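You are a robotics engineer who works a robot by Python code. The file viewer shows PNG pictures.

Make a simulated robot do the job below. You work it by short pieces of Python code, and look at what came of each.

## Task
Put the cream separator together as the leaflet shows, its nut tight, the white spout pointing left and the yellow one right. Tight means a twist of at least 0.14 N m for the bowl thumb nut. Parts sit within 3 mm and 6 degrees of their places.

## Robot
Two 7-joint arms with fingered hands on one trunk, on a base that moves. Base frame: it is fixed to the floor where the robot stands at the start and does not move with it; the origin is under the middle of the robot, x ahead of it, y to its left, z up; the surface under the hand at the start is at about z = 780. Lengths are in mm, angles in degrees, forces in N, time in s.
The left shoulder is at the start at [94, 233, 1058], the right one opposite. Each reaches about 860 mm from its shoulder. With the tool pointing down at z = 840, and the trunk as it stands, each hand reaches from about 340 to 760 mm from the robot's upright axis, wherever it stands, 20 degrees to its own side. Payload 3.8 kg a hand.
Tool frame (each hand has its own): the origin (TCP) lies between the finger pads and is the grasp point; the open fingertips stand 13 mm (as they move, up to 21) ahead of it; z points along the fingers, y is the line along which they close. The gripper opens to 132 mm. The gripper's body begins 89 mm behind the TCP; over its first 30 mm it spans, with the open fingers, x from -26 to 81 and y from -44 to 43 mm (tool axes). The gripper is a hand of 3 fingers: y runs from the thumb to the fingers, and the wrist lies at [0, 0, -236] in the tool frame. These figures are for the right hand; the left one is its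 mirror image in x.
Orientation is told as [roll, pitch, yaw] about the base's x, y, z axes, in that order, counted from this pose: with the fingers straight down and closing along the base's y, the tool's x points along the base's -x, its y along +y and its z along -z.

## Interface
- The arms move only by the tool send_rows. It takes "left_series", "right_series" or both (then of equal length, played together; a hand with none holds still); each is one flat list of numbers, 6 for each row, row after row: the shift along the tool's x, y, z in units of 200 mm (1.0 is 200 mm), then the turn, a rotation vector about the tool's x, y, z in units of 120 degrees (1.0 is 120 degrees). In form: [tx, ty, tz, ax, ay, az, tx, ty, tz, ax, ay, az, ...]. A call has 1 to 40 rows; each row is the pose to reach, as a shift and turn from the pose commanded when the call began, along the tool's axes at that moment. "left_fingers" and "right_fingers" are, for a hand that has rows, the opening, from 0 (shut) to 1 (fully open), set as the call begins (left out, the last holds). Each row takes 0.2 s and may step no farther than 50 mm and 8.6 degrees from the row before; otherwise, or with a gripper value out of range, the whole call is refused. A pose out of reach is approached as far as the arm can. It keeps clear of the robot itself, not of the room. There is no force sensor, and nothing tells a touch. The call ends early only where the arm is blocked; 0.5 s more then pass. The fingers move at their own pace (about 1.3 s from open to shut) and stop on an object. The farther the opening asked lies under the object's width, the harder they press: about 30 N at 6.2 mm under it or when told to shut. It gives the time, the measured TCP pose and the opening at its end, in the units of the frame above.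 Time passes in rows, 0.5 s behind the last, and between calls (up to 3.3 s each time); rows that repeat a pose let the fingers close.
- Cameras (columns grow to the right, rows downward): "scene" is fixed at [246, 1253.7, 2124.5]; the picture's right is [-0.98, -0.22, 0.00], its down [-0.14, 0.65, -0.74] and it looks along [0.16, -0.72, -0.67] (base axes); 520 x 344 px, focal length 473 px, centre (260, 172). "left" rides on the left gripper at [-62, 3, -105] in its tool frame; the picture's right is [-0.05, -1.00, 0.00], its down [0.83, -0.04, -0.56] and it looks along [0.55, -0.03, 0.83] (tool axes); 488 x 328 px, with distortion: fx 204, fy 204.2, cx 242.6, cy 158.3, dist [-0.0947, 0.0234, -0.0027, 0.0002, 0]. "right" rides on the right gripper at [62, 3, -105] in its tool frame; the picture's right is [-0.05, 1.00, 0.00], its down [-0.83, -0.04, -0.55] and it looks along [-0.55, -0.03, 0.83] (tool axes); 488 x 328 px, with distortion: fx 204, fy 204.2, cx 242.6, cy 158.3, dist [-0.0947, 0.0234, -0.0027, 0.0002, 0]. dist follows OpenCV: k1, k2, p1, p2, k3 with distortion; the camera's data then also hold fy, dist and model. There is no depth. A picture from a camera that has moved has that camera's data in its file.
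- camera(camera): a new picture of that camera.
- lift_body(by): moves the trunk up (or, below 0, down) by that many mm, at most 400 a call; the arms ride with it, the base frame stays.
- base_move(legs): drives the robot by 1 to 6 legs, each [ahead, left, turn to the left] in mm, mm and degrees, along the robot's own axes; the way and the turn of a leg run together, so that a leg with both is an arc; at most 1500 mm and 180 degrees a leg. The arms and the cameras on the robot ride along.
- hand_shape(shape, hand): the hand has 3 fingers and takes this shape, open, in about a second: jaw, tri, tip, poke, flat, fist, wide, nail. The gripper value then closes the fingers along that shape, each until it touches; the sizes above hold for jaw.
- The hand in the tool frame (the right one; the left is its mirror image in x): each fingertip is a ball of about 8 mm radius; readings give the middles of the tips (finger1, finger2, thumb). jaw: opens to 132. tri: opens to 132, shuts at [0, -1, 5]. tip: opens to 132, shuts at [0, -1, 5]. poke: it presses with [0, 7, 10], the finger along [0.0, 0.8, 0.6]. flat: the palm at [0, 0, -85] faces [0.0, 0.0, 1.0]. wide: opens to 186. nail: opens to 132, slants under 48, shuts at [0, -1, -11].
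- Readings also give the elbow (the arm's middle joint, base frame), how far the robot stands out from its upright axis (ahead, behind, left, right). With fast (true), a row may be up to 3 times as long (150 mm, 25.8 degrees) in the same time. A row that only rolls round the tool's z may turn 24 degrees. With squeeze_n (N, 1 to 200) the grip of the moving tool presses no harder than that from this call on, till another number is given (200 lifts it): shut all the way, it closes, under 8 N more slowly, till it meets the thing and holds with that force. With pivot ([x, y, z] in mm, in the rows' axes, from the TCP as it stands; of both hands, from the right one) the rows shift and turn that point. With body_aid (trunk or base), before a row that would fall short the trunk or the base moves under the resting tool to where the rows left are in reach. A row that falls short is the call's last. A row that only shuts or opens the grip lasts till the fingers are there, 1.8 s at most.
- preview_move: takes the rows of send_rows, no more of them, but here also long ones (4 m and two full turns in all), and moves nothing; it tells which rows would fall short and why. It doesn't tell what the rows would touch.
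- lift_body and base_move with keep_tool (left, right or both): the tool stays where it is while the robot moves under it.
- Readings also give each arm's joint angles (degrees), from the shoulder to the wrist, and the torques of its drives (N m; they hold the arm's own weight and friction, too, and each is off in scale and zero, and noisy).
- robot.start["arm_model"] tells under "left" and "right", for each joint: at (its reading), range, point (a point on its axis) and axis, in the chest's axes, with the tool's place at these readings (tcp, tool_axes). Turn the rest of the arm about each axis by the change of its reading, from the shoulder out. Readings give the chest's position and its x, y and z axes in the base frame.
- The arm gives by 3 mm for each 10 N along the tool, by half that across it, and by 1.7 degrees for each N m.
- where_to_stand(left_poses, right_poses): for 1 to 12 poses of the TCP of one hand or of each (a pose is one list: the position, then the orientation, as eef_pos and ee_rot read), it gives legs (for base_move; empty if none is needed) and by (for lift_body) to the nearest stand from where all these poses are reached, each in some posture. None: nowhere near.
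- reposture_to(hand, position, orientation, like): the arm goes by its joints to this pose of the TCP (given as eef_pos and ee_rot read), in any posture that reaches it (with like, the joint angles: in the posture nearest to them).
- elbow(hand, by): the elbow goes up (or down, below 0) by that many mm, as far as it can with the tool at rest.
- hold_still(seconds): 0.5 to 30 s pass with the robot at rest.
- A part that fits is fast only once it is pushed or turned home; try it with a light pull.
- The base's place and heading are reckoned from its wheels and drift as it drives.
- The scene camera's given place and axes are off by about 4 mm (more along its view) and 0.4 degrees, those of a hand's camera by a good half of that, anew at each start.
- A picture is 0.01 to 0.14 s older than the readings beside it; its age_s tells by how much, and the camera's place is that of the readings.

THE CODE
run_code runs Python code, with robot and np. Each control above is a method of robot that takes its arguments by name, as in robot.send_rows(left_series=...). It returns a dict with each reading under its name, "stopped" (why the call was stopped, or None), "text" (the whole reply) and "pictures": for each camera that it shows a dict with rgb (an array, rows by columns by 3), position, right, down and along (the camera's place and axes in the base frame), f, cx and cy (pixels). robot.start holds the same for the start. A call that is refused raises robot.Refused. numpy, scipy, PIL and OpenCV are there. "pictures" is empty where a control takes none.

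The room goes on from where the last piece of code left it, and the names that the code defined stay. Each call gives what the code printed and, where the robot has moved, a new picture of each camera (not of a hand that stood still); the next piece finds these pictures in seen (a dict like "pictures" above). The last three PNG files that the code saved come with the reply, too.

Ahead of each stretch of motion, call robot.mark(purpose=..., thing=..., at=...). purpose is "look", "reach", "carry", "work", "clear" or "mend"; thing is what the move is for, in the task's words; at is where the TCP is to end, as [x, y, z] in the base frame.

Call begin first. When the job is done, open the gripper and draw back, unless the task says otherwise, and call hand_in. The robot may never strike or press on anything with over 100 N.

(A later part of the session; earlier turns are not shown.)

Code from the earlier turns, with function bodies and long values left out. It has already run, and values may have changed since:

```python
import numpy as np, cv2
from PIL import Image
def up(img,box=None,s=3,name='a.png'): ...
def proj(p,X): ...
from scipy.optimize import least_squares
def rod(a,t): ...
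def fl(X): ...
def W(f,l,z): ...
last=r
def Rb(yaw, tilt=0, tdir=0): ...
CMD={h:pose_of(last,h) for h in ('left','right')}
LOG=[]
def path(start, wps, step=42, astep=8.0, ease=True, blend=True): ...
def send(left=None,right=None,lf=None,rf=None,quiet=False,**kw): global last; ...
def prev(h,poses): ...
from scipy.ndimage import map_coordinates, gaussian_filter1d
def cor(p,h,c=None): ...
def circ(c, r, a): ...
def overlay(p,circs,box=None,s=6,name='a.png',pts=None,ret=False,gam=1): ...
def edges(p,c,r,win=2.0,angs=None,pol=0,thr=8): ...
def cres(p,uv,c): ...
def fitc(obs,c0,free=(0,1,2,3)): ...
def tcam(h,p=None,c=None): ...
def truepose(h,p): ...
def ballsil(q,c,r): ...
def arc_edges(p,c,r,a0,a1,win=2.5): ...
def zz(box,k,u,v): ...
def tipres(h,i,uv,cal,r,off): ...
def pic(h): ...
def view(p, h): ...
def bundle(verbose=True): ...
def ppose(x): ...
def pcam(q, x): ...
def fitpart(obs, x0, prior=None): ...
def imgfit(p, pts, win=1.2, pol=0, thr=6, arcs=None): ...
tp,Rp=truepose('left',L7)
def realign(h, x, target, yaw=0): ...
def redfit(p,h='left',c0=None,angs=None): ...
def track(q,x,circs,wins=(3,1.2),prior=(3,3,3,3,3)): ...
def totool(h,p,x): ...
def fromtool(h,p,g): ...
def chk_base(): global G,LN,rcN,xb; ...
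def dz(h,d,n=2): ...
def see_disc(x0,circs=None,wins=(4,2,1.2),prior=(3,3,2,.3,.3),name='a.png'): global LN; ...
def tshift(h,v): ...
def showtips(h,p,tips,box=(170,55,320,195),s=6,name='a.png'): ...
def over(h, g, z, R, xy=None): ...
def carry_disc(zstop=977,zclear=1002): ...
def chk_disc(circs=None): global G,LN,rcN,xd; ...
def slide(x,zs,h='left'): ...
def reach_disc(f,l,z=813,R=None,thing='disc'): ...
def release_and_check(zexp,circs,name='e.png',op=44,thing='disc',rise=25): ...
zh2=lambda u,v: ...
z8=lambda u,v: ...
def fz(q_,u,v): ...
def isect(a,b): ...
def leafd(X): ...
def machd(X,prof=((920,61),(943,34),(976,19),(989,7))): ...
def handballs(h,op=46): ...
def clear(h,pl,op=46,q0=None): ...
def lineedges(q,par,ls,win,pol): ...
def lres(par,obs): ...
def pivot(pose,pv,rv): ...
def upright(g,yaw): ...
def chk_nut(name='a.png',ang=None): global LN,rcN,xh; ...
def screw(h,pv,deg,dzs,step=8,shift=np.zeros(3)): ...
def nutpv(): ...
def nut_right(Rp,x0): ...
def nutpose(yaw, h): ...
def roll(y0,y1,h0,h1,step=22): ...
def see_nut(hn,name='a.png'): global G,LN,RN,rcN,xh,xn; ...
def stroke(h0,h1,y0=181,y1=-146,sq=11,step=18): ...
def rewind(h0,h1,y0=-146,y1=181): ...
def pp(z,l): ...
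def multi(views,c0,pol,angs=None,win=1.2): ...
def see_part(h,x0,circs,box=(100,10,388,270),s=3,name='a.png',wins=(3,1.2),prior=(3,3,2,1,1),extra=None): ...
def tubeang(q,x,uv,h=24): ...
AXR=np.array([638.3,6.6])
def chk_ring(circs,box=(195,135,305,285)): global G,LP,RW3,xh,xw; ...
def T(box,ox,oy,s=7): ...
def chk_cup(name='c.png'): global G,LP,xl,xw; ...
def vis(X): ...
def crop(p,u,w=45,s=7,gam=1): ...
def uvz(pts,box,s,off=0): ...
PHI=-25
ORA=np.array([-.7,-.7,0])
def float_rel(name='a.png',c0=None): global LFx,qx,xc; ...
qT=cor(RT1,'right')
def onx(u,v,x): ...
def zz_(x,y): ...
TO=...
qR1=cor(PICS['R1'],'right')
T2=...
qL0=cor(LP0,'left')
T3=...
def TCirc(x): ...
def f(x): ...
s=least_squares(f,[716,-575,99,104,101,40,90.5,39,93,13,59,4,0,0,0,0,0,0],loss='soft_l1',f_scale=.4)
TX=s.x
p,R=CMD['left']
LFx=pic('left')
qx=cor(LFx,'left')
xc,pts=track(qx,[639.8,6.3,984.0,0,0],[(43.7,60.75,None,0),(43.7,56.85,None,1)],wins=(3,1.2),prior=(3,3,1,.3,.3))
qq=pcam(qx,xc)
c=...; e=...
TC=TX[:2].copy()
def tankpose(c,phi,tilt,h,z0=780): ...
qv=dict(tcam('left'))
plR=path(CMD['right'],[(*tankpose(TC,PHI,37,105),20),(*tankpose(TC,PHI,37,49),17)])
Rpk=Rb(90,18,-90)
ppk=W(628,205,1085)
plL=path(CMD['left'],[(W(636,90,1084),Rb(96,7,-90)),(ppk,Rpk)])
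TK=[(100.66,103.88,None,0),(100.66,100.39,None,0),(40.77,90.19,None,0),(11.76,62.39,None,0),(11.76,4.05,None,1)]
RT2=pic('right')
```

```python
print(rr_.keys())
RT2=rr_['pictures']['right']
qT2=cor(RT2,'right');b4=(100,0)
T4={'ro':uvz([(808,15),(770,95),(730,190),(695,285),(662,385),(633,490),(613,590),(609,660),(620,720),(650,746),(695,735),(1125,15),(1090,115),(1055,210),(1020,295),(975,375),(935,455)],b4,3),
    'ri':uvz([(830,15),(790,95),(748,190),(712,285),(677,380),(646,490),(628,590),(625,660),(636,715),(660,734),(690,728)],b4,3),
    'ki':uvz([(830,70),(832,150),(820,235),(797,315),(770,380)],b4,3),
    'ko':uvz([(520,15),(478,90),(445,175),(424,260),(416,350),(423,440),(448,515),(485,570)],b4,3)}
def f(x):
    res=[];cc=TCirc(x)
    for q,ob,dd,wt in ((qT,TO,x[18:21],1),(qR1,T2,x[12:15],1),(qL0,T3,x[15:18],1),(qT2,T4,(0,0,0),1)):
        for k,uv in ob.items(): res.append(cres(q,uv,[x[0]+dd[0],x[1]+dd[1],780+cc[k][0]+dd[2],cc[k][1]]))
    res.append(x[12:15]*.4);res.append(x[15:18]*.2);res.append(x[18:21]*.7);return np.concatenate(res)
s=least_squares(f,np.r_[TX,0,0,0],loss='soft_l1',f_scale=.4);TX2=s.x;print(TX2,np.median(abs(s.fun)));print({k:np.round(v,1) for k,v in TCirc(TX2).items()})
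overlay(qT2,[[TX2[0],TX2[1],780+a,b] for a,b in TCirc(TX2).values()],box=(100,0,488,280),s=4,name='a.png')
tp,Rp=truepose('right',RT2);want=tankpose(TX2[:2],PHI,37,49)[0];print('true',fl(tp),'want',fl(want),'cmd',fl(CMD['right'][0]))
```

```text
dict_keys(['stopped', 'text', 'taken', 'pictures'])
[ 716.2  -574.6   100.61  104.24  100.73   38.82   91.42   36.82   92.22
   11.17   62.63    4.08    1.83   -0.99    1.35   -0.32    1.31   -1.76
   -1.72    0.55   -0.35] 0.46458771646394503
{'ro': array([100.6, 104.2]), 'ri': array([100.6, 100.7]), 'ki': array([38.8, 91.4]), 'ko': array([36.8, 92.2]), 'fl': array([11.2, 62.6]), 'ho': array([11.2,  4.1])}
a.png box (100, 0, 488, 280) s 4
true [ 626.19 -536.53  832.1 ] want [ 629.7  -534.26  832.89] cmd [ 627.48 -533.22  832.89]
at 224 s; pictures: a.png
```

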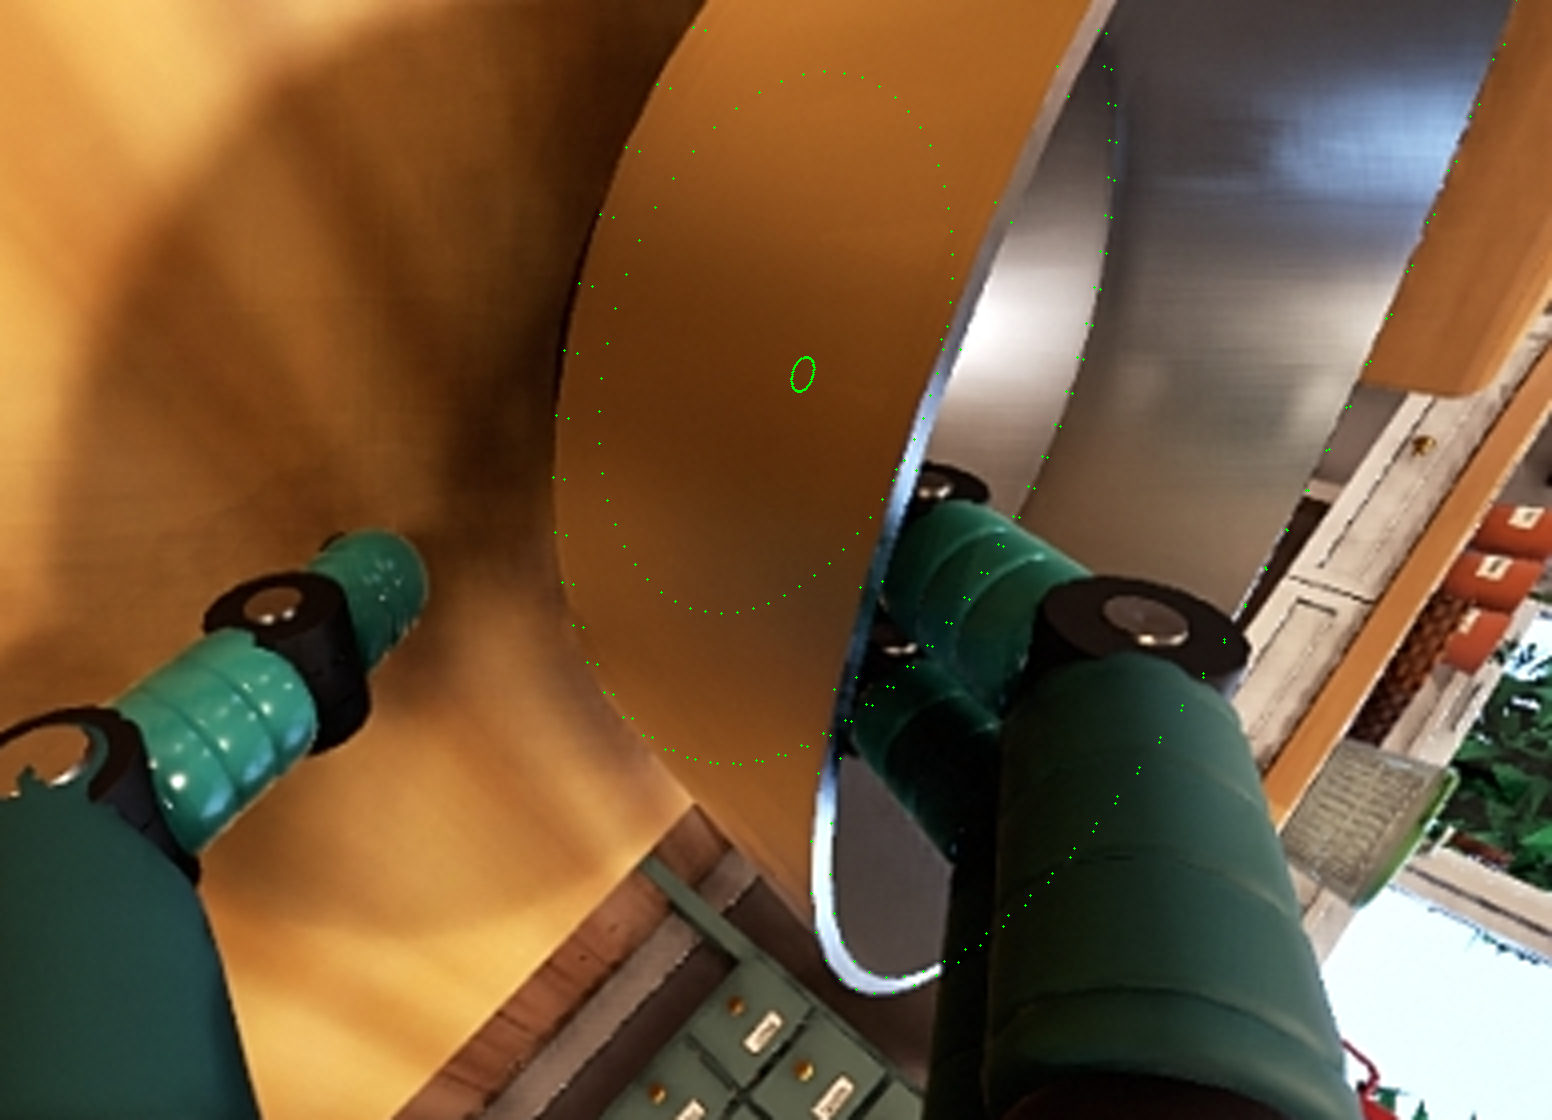

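```python
p,R=CMD['right']
t=(p+W(3.0,1.6,0.3),R)
r=send(right=[t,t,t,t],rf=0,squeeze_n=24)
cc=TCirc(TX2)
TK=[(*cc['ro'],None,0),(*cc['ri'],None,0),(*cc['ki'],None,0),(*cc['ko'],None,0)]
xt,GT,RT3=see_part('right',[*TX2[:2],780,0,0],TK,box=(100,0,488,280),s=4,wins=(2.5,1.2),prior=(3,3,1,1,1))
```

```text
right fl [ 630.18 -532.05  833.2 ] rpy [  37.     0.1 -139.6] w 3.5 err(fl) [-0.3  -0.43  0.01] rot [ 0.06 -0.08  0.1 ]
  q [135.6, 129.8, -123.2, 121.0, 57.4, -51.3, 60.2] tau [3.21, -4.52, 4.19, -0.2, 0.09, 0.02, 0.02]
  tips [[11.0, 9.8, 6.3], [-11.8, 9.7, 5.8], [-0.2, -13.4, 3.4]]
stopped None t 225.0 base [132.9, -51.8, -21.4] chest [178.6, -71.5, 1051.6]
part [ 716.19 -576.04  779.05    0.26    0.04] [(17, 1.04), (10, 1.91), (11, 2.75), (16, 0.35)]
in tool (array([ -1.64,  45.14, 100.65]), array([ 0. ,  0.6, -0.8]))
a.png box (100, 0, 488, 280) s 4
at 225 s; pictures: scene, right, a.png
```

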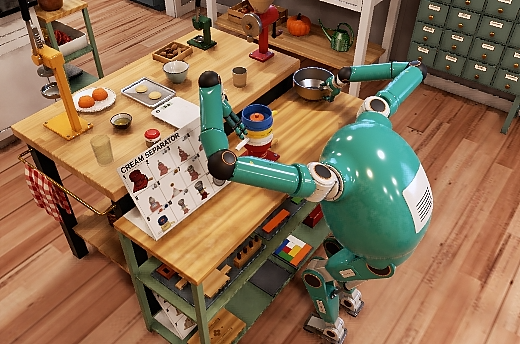

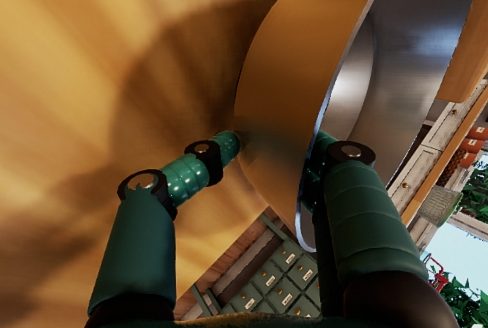

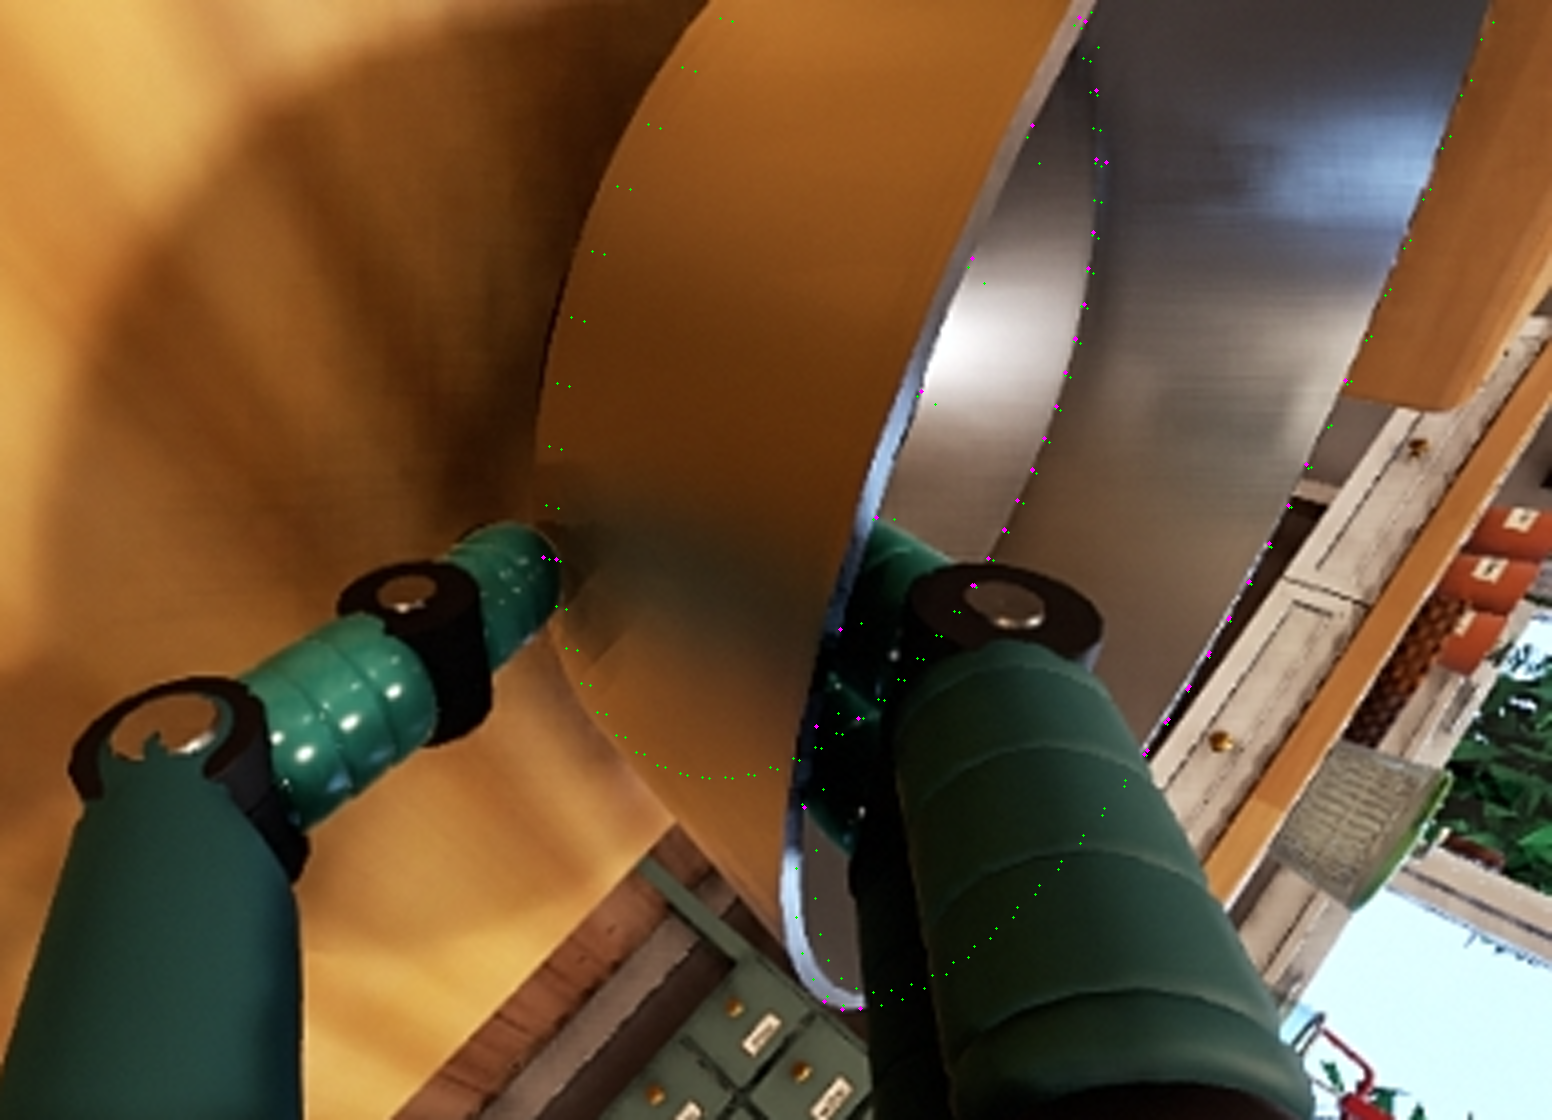

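```python
from scipy.ndimage import gaussian_filter
from scipy.optimize import minimize
FMASK=np.zeros((328,488),np.uint8)
cv2.fillPoly(FMASK,[np.array([(312,128),(335,134),(362,138),(380,152),(378,168),(400,200),(440,290),(440,328),(305,328),(312,240),(308,215),(297,200),(300,165)],np.int32)],1)
cv2.fillPoly(FMASK,[np.array([(244,128),(246,160),(225,190),(185,225),(185,328),(80,328),(110,180),(180,136),(222,126)],np.int32)],1)
def tank_arcs(qq,mask=None):
    cam=fl(qq['position']);out={}
    for k in ('ro','ri','ki','ko'):
        h_,r_=cc[k];an=np.arange(0,360,3.);X=np.c_[r_*np.cos(np.radians(an)),r_*np.sin(np.radians(an)),np.full(len(an),h_)]
        u=proj(qq,circ([0,0,h_],r_,an));zc=(circ([0,0,h_],r_,an)-qq['position'])@qq['along']
        ok=(u[:,0]>5)&(u[:,0]<482)&(u[:,1]>5)&(u[:,1]<322)&(zc>15)&(np.degrees(np.arccos(zc/np.linalg.norm(X-cam,axis=1)))<60)
        if mask is not None: ok&=mask[np.clip(u[:,1].astype(int),0,327),np.clip(u[:,0].astype(int),0,487)]==0
        if k=='ki':
            t=(cc['ri'][0]-h_)/(cam[2]-h_);P_=X+(cam-X)*t;ok&=np.hypot(P_[:,0],P_[:,1])<cc['ri'][1]-5
        if k=='ko':
            n=np.c_[np.cos(np.radians(an)),np.sin(np.radians(an)),np.full(len(an),-.17)];v=cam-X;v/=np.linalg.norm(v,axis=1)[:,None]
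            n2=np.c_[np.cos(np.radians(an)),np.sin(np.radians(an)),np.full(len(an),-1.)]
            ok&=((n*v).sum(1)>.08)&((n2*v).sum(1)<0)
        out[k]=an[ok]
    return out
def tank_track(q,x0,mask=FMASK,sigs=(4,2,1),prior=(6,6,6,4,4),keys=('ro','ri','ki','ko')):
    x0=np.array(x0,float);x=x0.copy();img=np.sqrt(q['rgb'].astype(float)+4)
    gx=np.stack([gaussian_filter(img[...,k],.7,order=(0,1)) for k in range(3)],-1);gy=np.stack([gaussian_filter(img[...,k],.7,order=(1,0)) for k in range(3)],-1)
    mag=np.sqrt((gx**2+gy**2).sum(-1));mag=np.minimum(mag,.9)
    for sg in sigs:
        ar=tank_arcs(pcam(q,x),mask);M=gaussian_filter(mag,sg);M/=M.max()
        X=np.vstack([circ([0,0,cc[k][0]],cc[k][1],ar[k]) for k in keys if len(ar[k])])
        def f(y):
            u=proj(pcam(q,y),X);return -map_coordinates(M,[u[:,1],u[:,0]],order=1,mode='nearest').mean()+.004*(((y-x0)/prior)**2).sum()
        x=minimize(f,x,method='Powell',options=dict(xtol=.02,ftol=1e-5),bounds=[(a-2*b,a+2*b) for a,b in zip(x0,prior)]).x
    for win in (1.5,1.):
        ar=tank_arcs(pcam(q,x),mask)
        ob=[(edges(pcam(q,x),[0,0,cc[k][0]],cc[k][1],win,ar[k],0,thr=4),*cc[k]) for k in keys if len(ar[k])]
        def f(y): return np.concatenate([cres(pcam(q,y),uv,[0,0,h,r]) for uv,h,r in ob if len(uv)]+[(y-x0)*.3/np.array(prior)])
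        x=least_squares(f,x,loss='cauchy',f_scale=.25).x
    print('tank',x,[(len(uv),round(float(np.median(abs(cres(pcam(q,x),uv,[0,0,h,r])))),2)) for uv,h,r in ob if len(uv)])
    return x,np.vstack([o[0] for o in ob])
def see_tank(x0,name='a.png',**kw):
    L=pic('right');q=cor(L,'right')
    if isinstance(x0,tuple): x0=fromtool('right',L,x0)
    x,pts=tank_track(q,x0,**kw);g=totool('right',L,x);print('in tool',g[0],np.round(g[1],4),'lean',np.degrees(np.arctan2(g[1][1],-g[1][2])).round(2))
    overlay(pcam(q,x),[[0,0,*v] for k,v in cc.items() if k in('ro','ri','ki','ko')]+[[0,0,0,65]],box=(100,0,488,280),s=3,pts=pts,name=name);return x,g,L
x_,pts=tank_track(qT2,[*TX2[:2],780,0,0],mask=None)
xt,GT,RT3=see_tank([714,-574,780,0,0])
```

```text
tank [ 715.95 -574.42  779.92    0.16   -0.12] [(62, 0.5), (62, 0.69), (30, 0.55), (23, 0.35)]
tank [ 714.57 -574.14  778.65    0.35    0.15] [(55, 0.66), (52, 1.08), (26, 0.49), (17, 0.24)]
in tool [-0.6  43.08 99.6 ] [ 0.01  0.6  -0.8 ] lean 37.14
a.png box (100, 0, 488, 280) s 3
at 225 s; pictures: a.png
```

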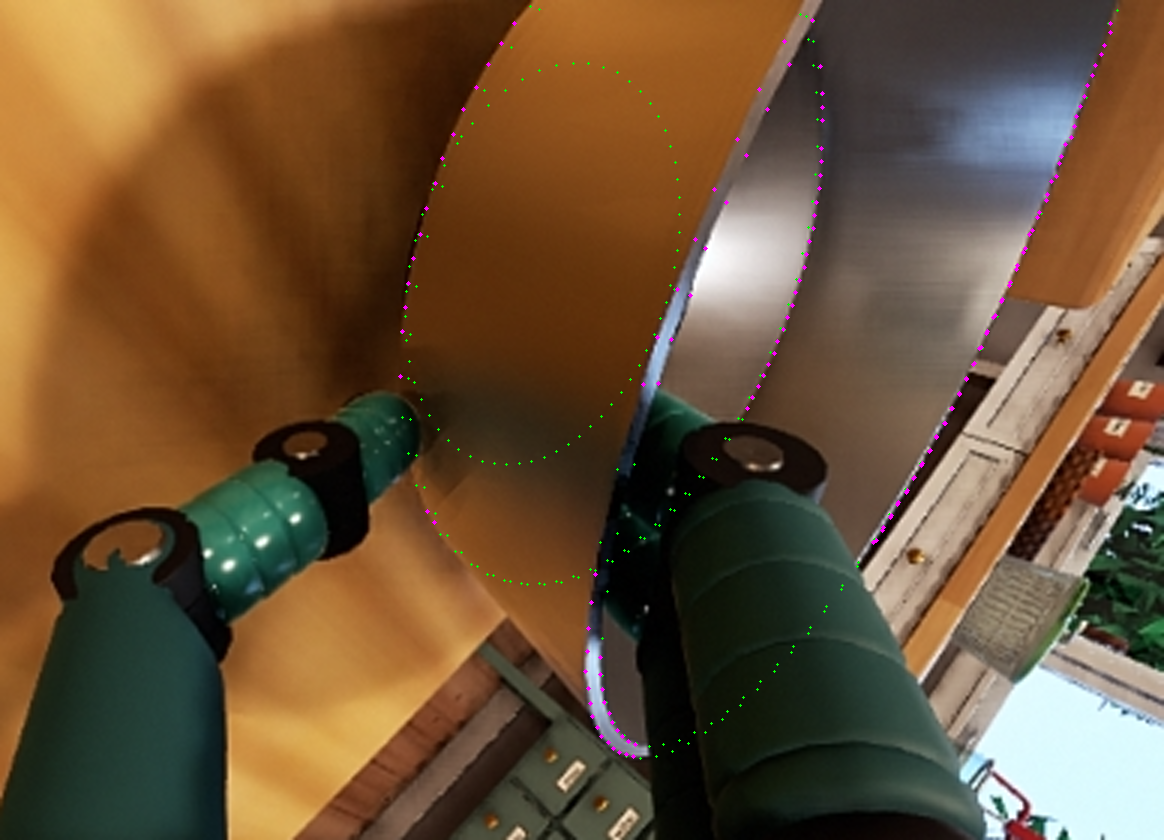

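```python
robot.mark(purpose='carry',thing='tank',at=[float(v) for v in tankpose(AXR,20,37,49,1020)[0]])
p,R=CMD['right']
r=send(right=[(p+[0,0,4],R),(p+[0,0,10],R),(p+[0,0,18],R),(p+[0,0,26],R)])
xt,GT,RT4=see_tank(GT,prior=(6,6,8,4,4))
```

```text
right fl [ 629.12 -531.65  859.5 ] rpy [  36.7   -0.2 -139.7] w 3.5 err(fl) [-1.36 -0.03  0.31] rot [ 0.1   0.35 -0.  ]
  q [135.4, 130.9, -117.6, 121.7, 62.0, -55.5, 56.5] tau [5.72, -3.76, 6.55, -0.57, -0.99, 1.07, 0.08]
  tips [[12.4, 9.2, 4.4], [-12.4, 8.3, 4.9], [-0.2, -8.4, 3.1]]
stopped None t 226.4 base [132.9, -51.7, -21.4] chest [178.7, -71.8, 1051.5]
tank [ 710.78 -578.94  811.68   -2.04   -2.91] [(30, 1.37), (20, 1.73), (1, 0.02)]
in tool [-6.85 47.6  92.67] [-0.06  0.59 -0.81] lean 36.18
a.png box (100, 0, 488, 280) s 3
at 226 s; pictures: scene, right, a.png
```

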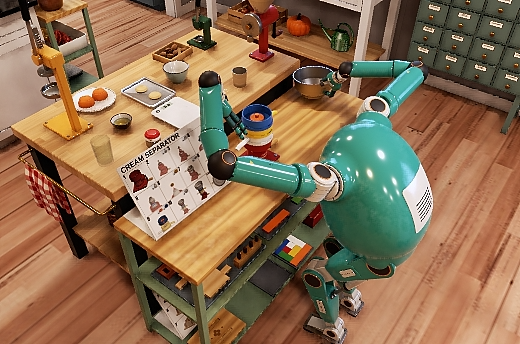

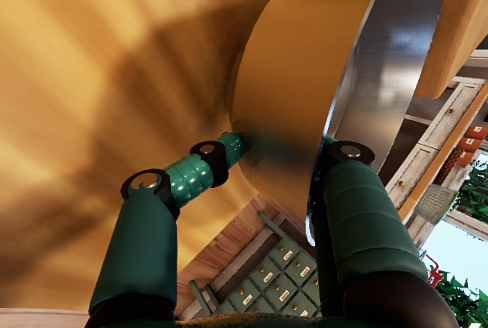

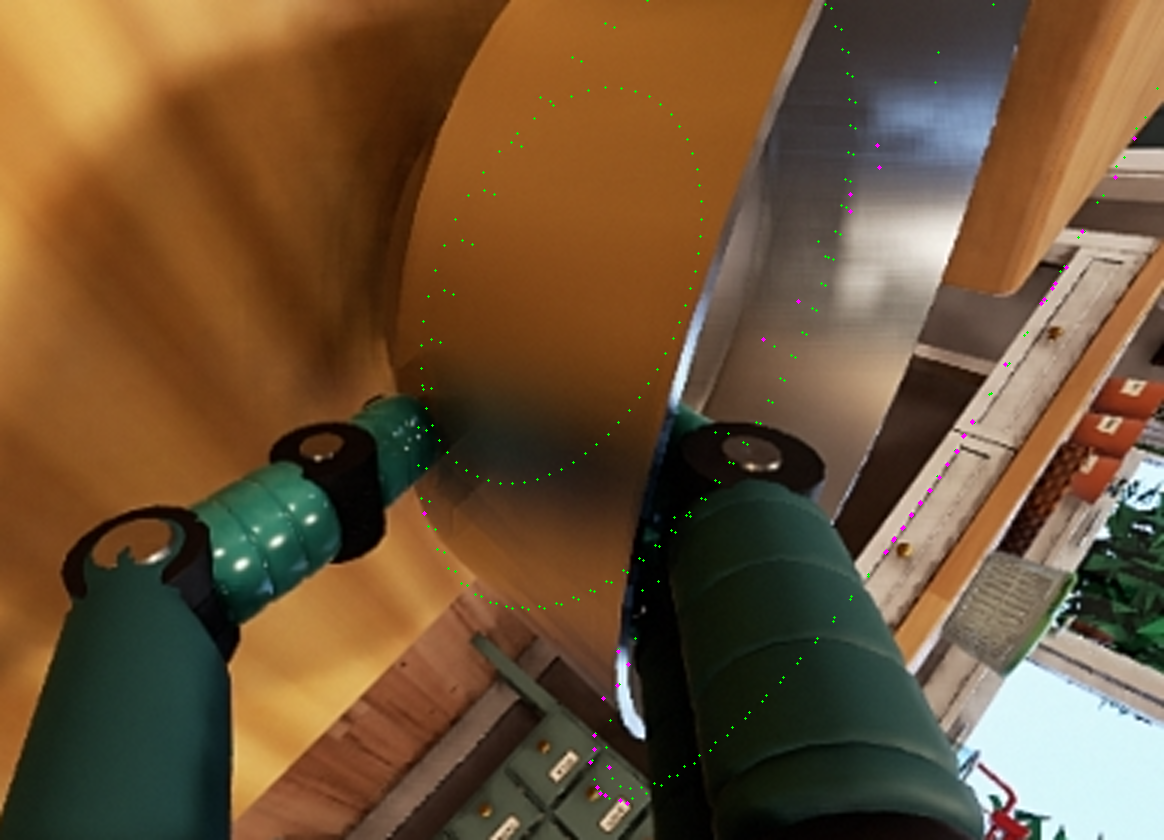

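```python
qT4=cor(RT4,'right')
T5={'ro':uvz([(808,10),(775,90),(738,190),(700,300),(672,390),(645,490),(626,590),(616,660),(620,715),(638,738),(1024,20),(995,125),(962,230),(930,315),(890,415),(840,515)],b4,3),
    'ri':uvz([(822,15),(788,95),(745,200),(708,305),(683,395),(630,660),(634,705)],b4,3),
    'ki':uvz([(768,215),(748,290),(722,370)],b4,3),
    'ko':uvz([(503,10),(462,90),(430,170),(408,260),(400,345),(425,505),(470,570)],b4,3)}
def tank_manual(q,ob,x0):
    f=lambda y: np.concatenate([cres(pcam(q,y),uv,[0,0,*cc[k]]) for k,uv in ob.items()])
    s=least_squares(f,x0,loss='soft_l1',f_scale=.5);print(s.x,np.median(abs(s.fun)));return s.x
xt=tank_manual(qT4,T5,[706,-570,790,9,-4])
xt,pts=tank_track(qT4,xt,sigs=(1,),prior=(2,2,2,1,1))
GT=totool('right',RT4,xt);print(GT[0],GT[1].round(4),np.degrees(np.arctan2(GT[1][1],-GT[1][2])))
overlay(pcam(qT4,xt),[[0,0,*v] for k,v in cc.items() if k in('ro','ri','ki','ko')]+[[0,0,0,65]],box=(100,0,488,280),s=4,pts=pts)
t_,R_=ppose(xt);print('lowest foot z',min((t_+R_@np.array([65*np.cos(a),65*np.sin(a),0]))[2] for a in np.linspace(0,6.3,60)))
tp,Rp=truepose('right',RT4)
for tip in last['right_fingertips']:
    v=R_.T@(tp+Rp@np.array(tip)-t_);rad=np.hypot(*v[:2]);print('tip r,h',rad.round(1),v[2].round(1),'wall mid',(92.7+(v[2]-38)*.157).round(1))
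print(LOG[-2]['right_joint torques'],LOG[-1]['right_joint torques'])
```

```text
[ 708.81 -571.64  794.98    6.02   -1.83] 0.6322167696349752
tank [ 708.86 -570.34  794.85    6.     -2.08] [(48, 0.89), (43, 1.62), (9, 0.91), (19, 0.28)]
[  0.19  33.23 102.92] [ 0.01  0.68 -0.73] 43.12823019408315
a.png box (100, 0, 488, 280) s 4
lowest foot z 787.6598333217463
tip r,h 85.7 55.6 wall mid 95.5
tip r,h 86.2 54.4 wall mid 95.3
tip r,h 98.6 44.4 wall mid 93.7
[3.21, -4.52, 4.19, -0.2, 0.09, 0.02, 0.02] [5.72, -3.76, 6.55, -0.57, -0.99, 1.07, 0.08]
at 226 s; pictures: a.png
```

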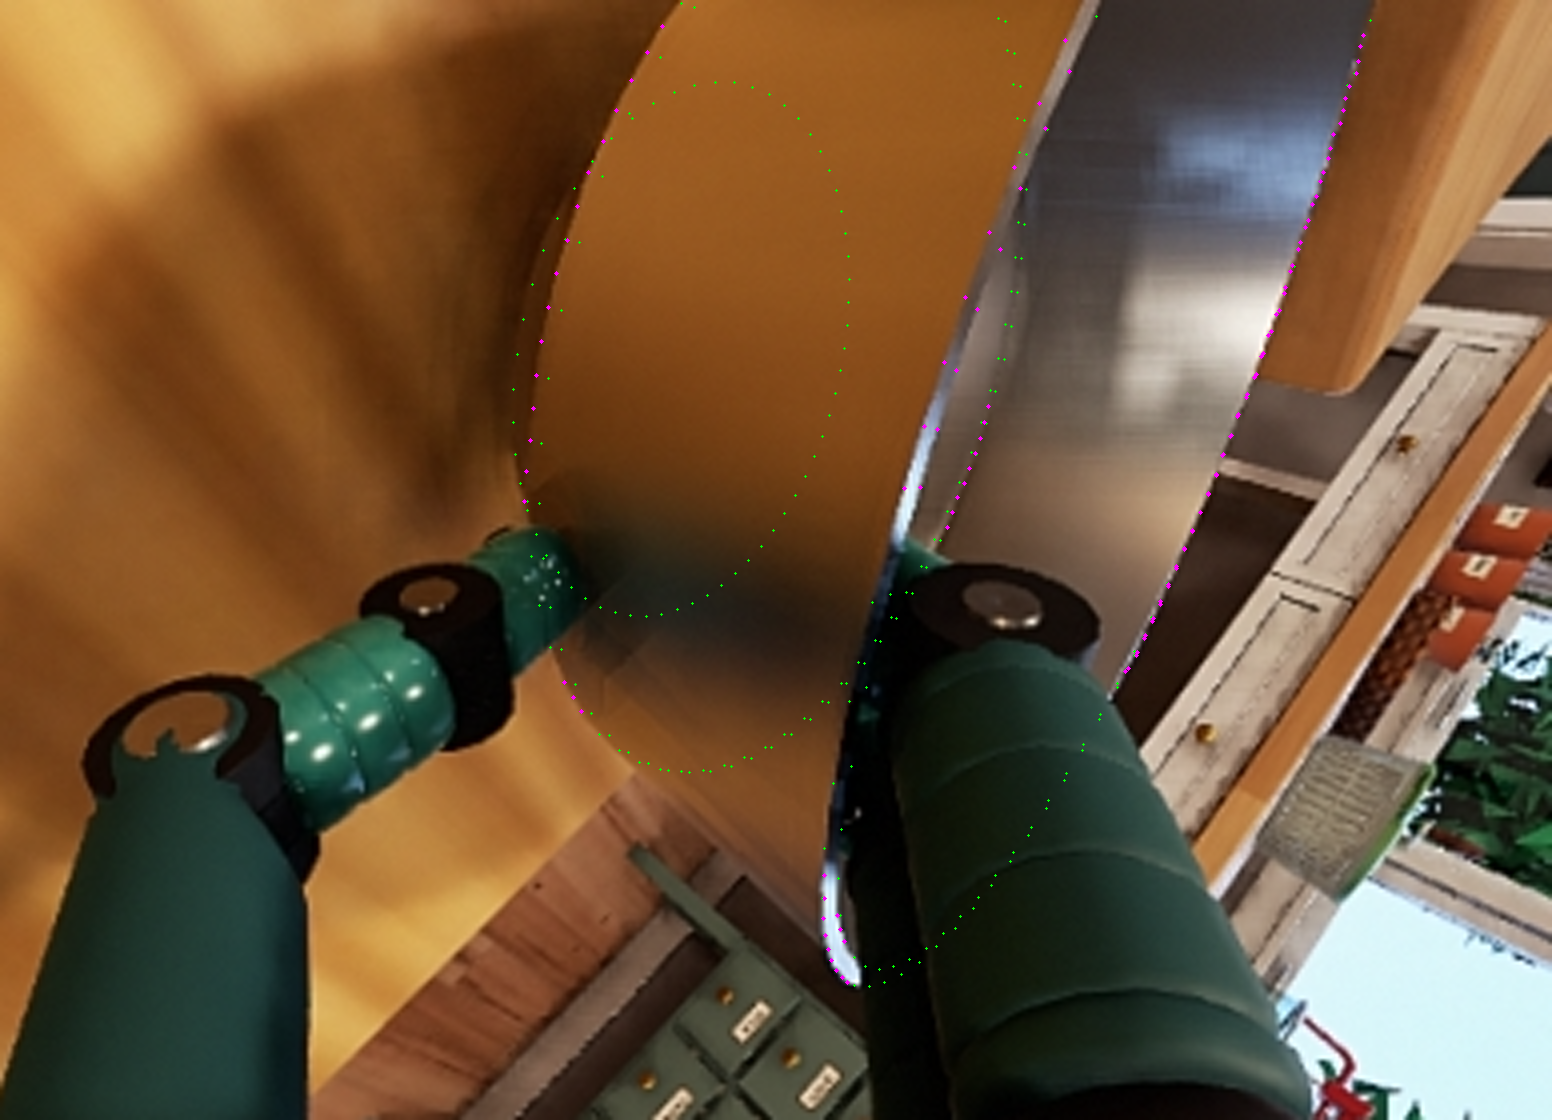

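```python
def hold(g,c,phi):
    # hand pose that holds the part (in-tool pose g) upright with origin at c=(f,l,z)
    R=Rb(phi-90,43,phi);a=R@g[1];ax=np.cross(a,[0,0,1.]);n=np.linalg.norm(ax);R=rod(ax,np.arcsin(n))@R
    return W(*c)-R@g[0],R
wp=[(*hold(GT,(712,-566,835),-25),18),(*hold(GT,(722,-480,935),-17),30),(*hold(GT,(715,-300,1035),-2),32),(*hold(GT,(672,-110,1058),13),30),(*hold(GT,(640,0,1056),20),22),(*hold(GT,(638.6,6.4,1044),20),10)]
pl=path(CMD['right'],wp);print(len(pl))
clear('right',pl[::3]+pl[-1:]+[hold(GT,(638.6,6.4,1020),20)],op=10)
print([fl(p_+R_@GT[0]).round().tolist() for p_,R_ in pl[::2]])
print(prev('right',pl)[:200])
```

```text
25
[ 629. -530.  869.] leaf hand/arm 603.0 651.0 mach 373.0 420.0 fmax 661.0 q [ 136.  132. -117.  123.   59.  -55.   58.] 0.0
[ 628. -493.  933.] leaf hand/arm 577.0 638.0 mach 350.0 415.0 fmax 657.0 q [ 139.  135. -108.  130.   63.  -63.   55.] 0.0
[ 630. -436.  998.] leaf hand/arm 539.0 620.0 mach 326.0 415.0 fmax 658.0 q [144. 131. -98. 133.  74. -74.  53.] 0.0
[ 625. -358. 1048.] leaf hand/arm 492.0 591.0 mach 301.0 406.0 fmax 651.0 q [150. 122. -91. 136.  83. -82.  56.] 0.0
[ 616. -279. 1090.] leaf hand/arm 453.0 566.0 mach 267.0 396.0 fmax 641.0 q [156. 111. -86. 136.  91. -86.  61.] 0.0
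[ 595. -195. 1102.] leaf hand/arm 387.0 538.0 mach 207.0 376.0 fmax 622.0 q [159. 100. -83. 138.  96. -85.  69.] 0.0
[ 576. -117. 1110.] leaf hand/arm 335.0 515.0 mach 162.0 363.0 fmax 604.0 q [162.  87. -82. 138.  98. -83.  77.] 0.0
[ 558.  -55. 1109.] leaf hand/arm 302.0 498.0 mach 140.0 353.0 fmax 587.0 q [163.  76. -81. 136.  98. -80.  83.] 0.0
[ 550.  -27. 1096.] leaf hand/arm 284.0 486.0 mach 127.0 341.0 fmax 579.0 q [163.  71. -81. 137.  96. -79.  88.] 0.0
[ 550.  -27. 1096.] leaf hand/arm 284.0 486.0 mach 127.0 341.0 fmax 579.0 q [163.  71. -81. 137.  96. -79.  88.] 0.0
[ 550.  -27. 1072.] leaf hand/arm 275.0 475.0 mach 109.0 323.0 fmax 579.0 q [161.  70. -82. 140.  92. -78.  92.] 0.0
[[711.0, -568.0, 811.0], [714.0, -547.0, 857.0], [719.0, -507.0, 904.0], [721.0, -460.0, 946.0], [720.0, -400.0, 979.0], [717.0, -340.0, 1013.0], [710.0, -278.0, 1037.0], [696.0, -214.0, 1045.0], [682.0, -150.0, 1053.0], [667.0, -93.0, 1058.0], [654.0, -47.0, 1057.0], [642.0, -5.0, 1054.0], [639.0, 6.0, 1044.0]]
every row is in reach
right fingertips at the last pose, as now bent (base frame): [[500.0, -243.0, 1099.0], [498.0, -267.0, 1099.0], [485.0, -254.0, 1089.0]]
at 226 s; pictures: scene
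```

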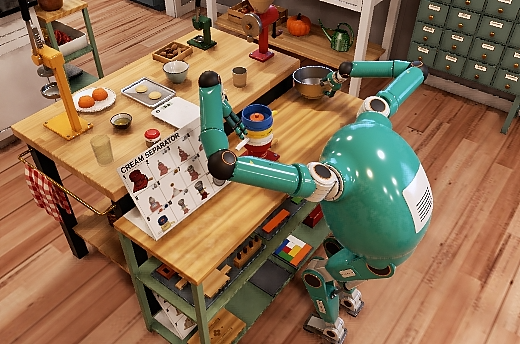

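```python
PH2=7
wp=[(*hold(GT,(712,-566,835),-25),18),(*hold(GT,(724,-480,935),-19),30),(*hold(GT,(718,-300,1035),-8),32),(*hold(GT,(674,-110,1058),2),30),(*hold(GT,(640,0,1056),PH2),22),(*hold(GT,(638.6,6.4,1044),PH2),10)]
pl=path(CMD['right'],wp)
clear('right',pl[::4]+pl[-1:]+[hold(GT,(638.6,6.4,1020),PH2)],op=10)
tx_=prev('right',pl+[hold(GT,(638.6,6.4,1020),PH2)]);print(tx_[:60])
assert 'every row is in reach' in tx_
LP2=pic('left')
r=send(right=pl)
xt,GT,RT5=see_tank(GT,prior=(3,3,3,2,2),sigs=(2,1))
LP3=pic('left');up(LP3['rgb'],(130,130,360,328),5,'c.png')
```

```text
[ 629. -530.  870.] leaf hand/arm 603.0 651.0 mach 373.0 420.0 fmax 661.0 q [ 136.  133. -117.  124.   59.  -55.   58.] 0.0
[ 632. -472.  958.] leaf hand/arm 560.0 626.0 mach 338.0 409.0 fmax 661.0 q [ 141.  133. -104.  131.   66.  -68.   56.] 0.0
[ 630. -375. 1034.] leaf hand/arm 493.0 583.0 mach 297.0 395.0 fmax 657.0 q [150. 122. -94. 136.  78. -82.  62.] 0.0
[ 618. -265. 1090.] leaf hand/arm 431.0 541.0 mach 253.0 375.0 fmax 645.0 q [158. 105. -88. 136.  89. -90.  72.] 0.0
[ 589. -150. 1106.] leaf hand/arm 354.0 504.0 mach 179.0 353.0 fmax 614.0 q [162.  86. -85. 137.  95. -90.  88.] 0.0
[ 561.  -57. 1109.] leaf hand/arm 300.0 485.0 mach 139.0 347.0 fmax 587.0 q [166.  69. -83. 134.  98. -89.  98.] 0.0
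[ 545.   -6. 1096.] leaf hand/arm 275.0 473.0 mach 127.0 341.0 fmax 571.0 q [166.  59. -83. 132.  97. -87. 105.] 0.0
[ 545.   -6. 1096.] leaf hand/arm 275.0 473.0 mach 127.0 341.0 fmax 571.0 q [166.  59. -83. 132.  97. -87. 105.] 0.0
[ 545.   -6. 1072.] leaf hand/arm 265.0 461.0 mach 109.0 323.0 fmax 571.0 q [164.  58. -84. 135.  94. -86. 108.] 0.0
every row is in reach
right fingertips at the last pose, as 
right fl [ 545.45   -3.94 1096.1 ] rpy [  43.1    0.6 -107.8] w 2.6 err(fl) [ 0.68  1.82 -0.3 ] rot [ 0.12 -0.01 -0.1 ]
  q [155.8, 56.4, -71.1, 131.4, 94.5, -96.2, 105.7] tau [15.01, 2.57, 4.29, -3.8, -1.51, -0.38, 0.1]
  tips [[12.3, 7.8, 5.0], [-12.2, 8.6, 5.2], [-0.2, -8.4, 3.1]]
stopped None t 231.7 base [132.9, -51.7, -21.4] chest [178.9, -72.8, 1050.9]
tank [ 638.55    7.26 1042.98   -0.02    0.15] [(43, 1.55), (40, 1.54), (16, 1.85), (8, 0.2)]
in tool [  1.94  32.39 102.15] [ 0.01  0.68 -0.73] lean 43.15
a.png box (100, 0, 488, 280) s 3
at 232 s; pictures: scene, right, a.png, c.png
```

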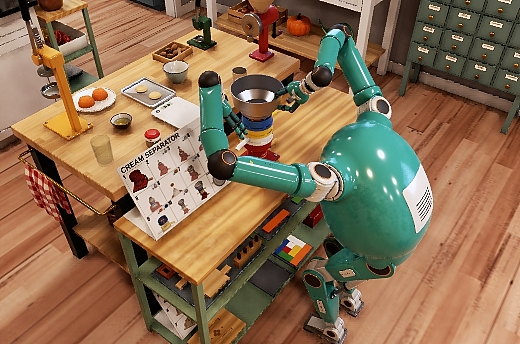

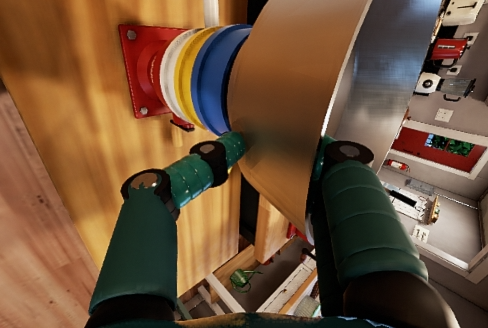

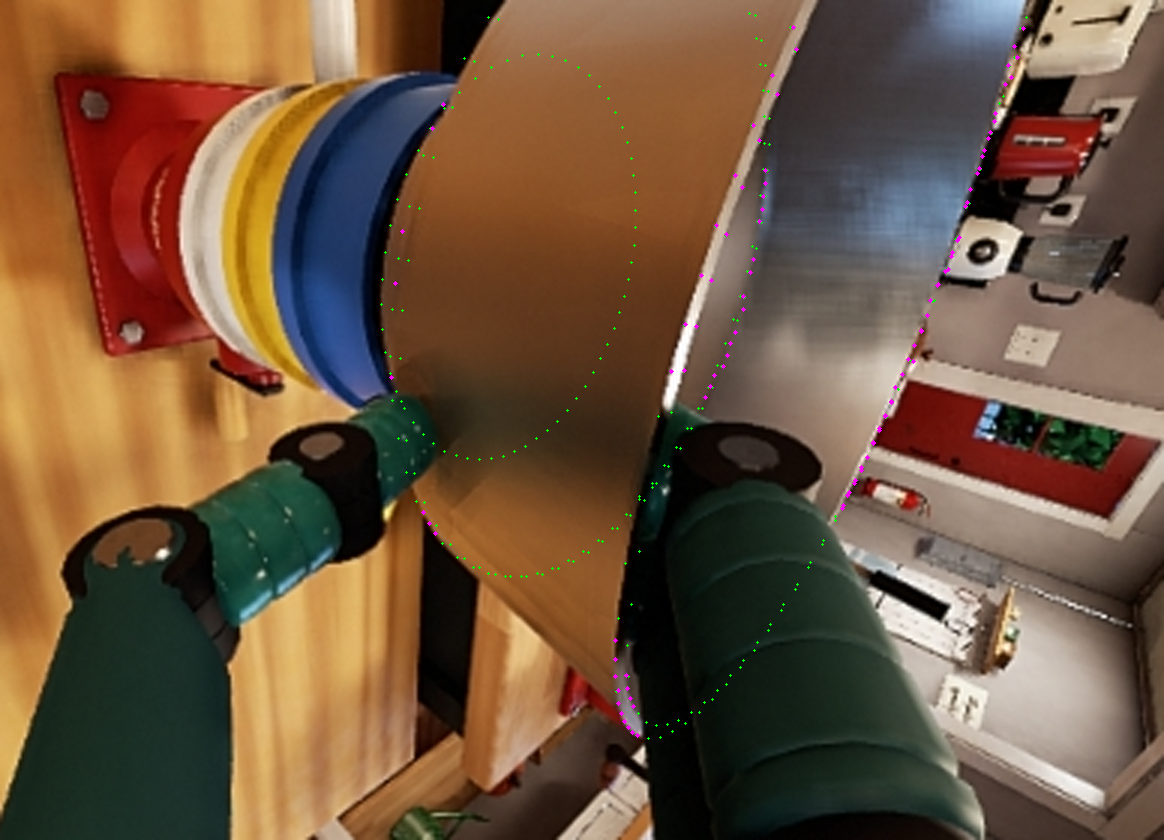

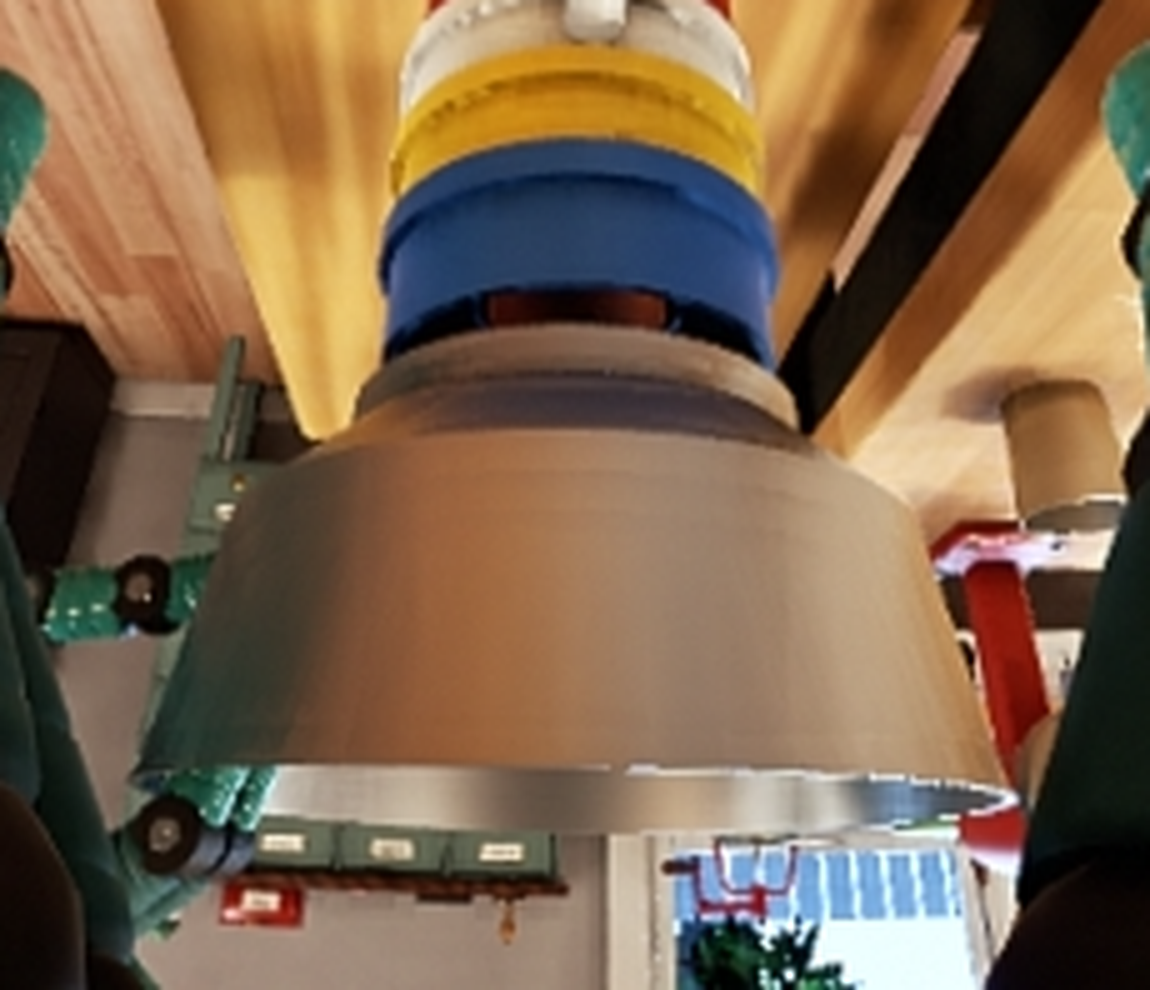

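```python
def facing(q,c,half):
    v=fl(q['position'])[:2]-c[:2];a=np.degrees(np.arctan2(v[1],v[0]));return np.arange(a+half[0],a+half[1]+.1,3.)
BLU=np.array([-.7,0,.7])
def reg_cup(q,half,x0=(639.2,6.0,984.2)):
    # register this camera to the cup: skirt bottom edge (blue/yellow) and skirt sides; z free with weak prior
    x=np.array(x0,float)
    for win in (3,1.3):
        an=facing(q,x,half);e1=edges(q,x,65.2,win,an,-BLU)
        f=lambda y: np.r_[cres(q,e1,[*y,65.2]),(y[2]-x0[2])*3]
        x=least_squares(f,x,loss='cauchy',f_scale=.25).x
    return x,e1
qR5=cor(RT5,'right');qL3=cor(LP3,'left')
xcr,e1=reg_cup(qR5,(-68,62));xcl,e2=reg_cup(qL3,(-66,66));print('cup right',xcr,len(e1),np.median(abs(cres(qR5,e1,[*xcr,65.2]))),'cup left',xcl,len(e2),np.median(abs(cres(qL3,e2,[*xcl,65.2]))))
a1=overlay(qR5,[[*xcr,65.2],[xcr[0],xcr[1],xcr[2]+43.7,60.75],[*xt[:3],65.2]],box=(170,10,290,150),s=7,pts=e1,ret=True,gam=.7)
a2=overlay(qL3,[[*xcl,65.2],[xcl[0],xcl[1],xcl[2]+43.7,60.75],[*xt[:3],65.2]],box=(190,145,300,235),s=9,pts=e2,ret=True,gam=.7)
Image.fromarray(a1).save('a.png');Image.fromarray(a2).save('b.png')
```

```text
cup right [639.39   5.23 984.17] 44 0.14486195671672564 cup left [638.32   2.7  980.12] 45 0.07238800144118775
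at 232 s; pictures: a.png, b.png
```

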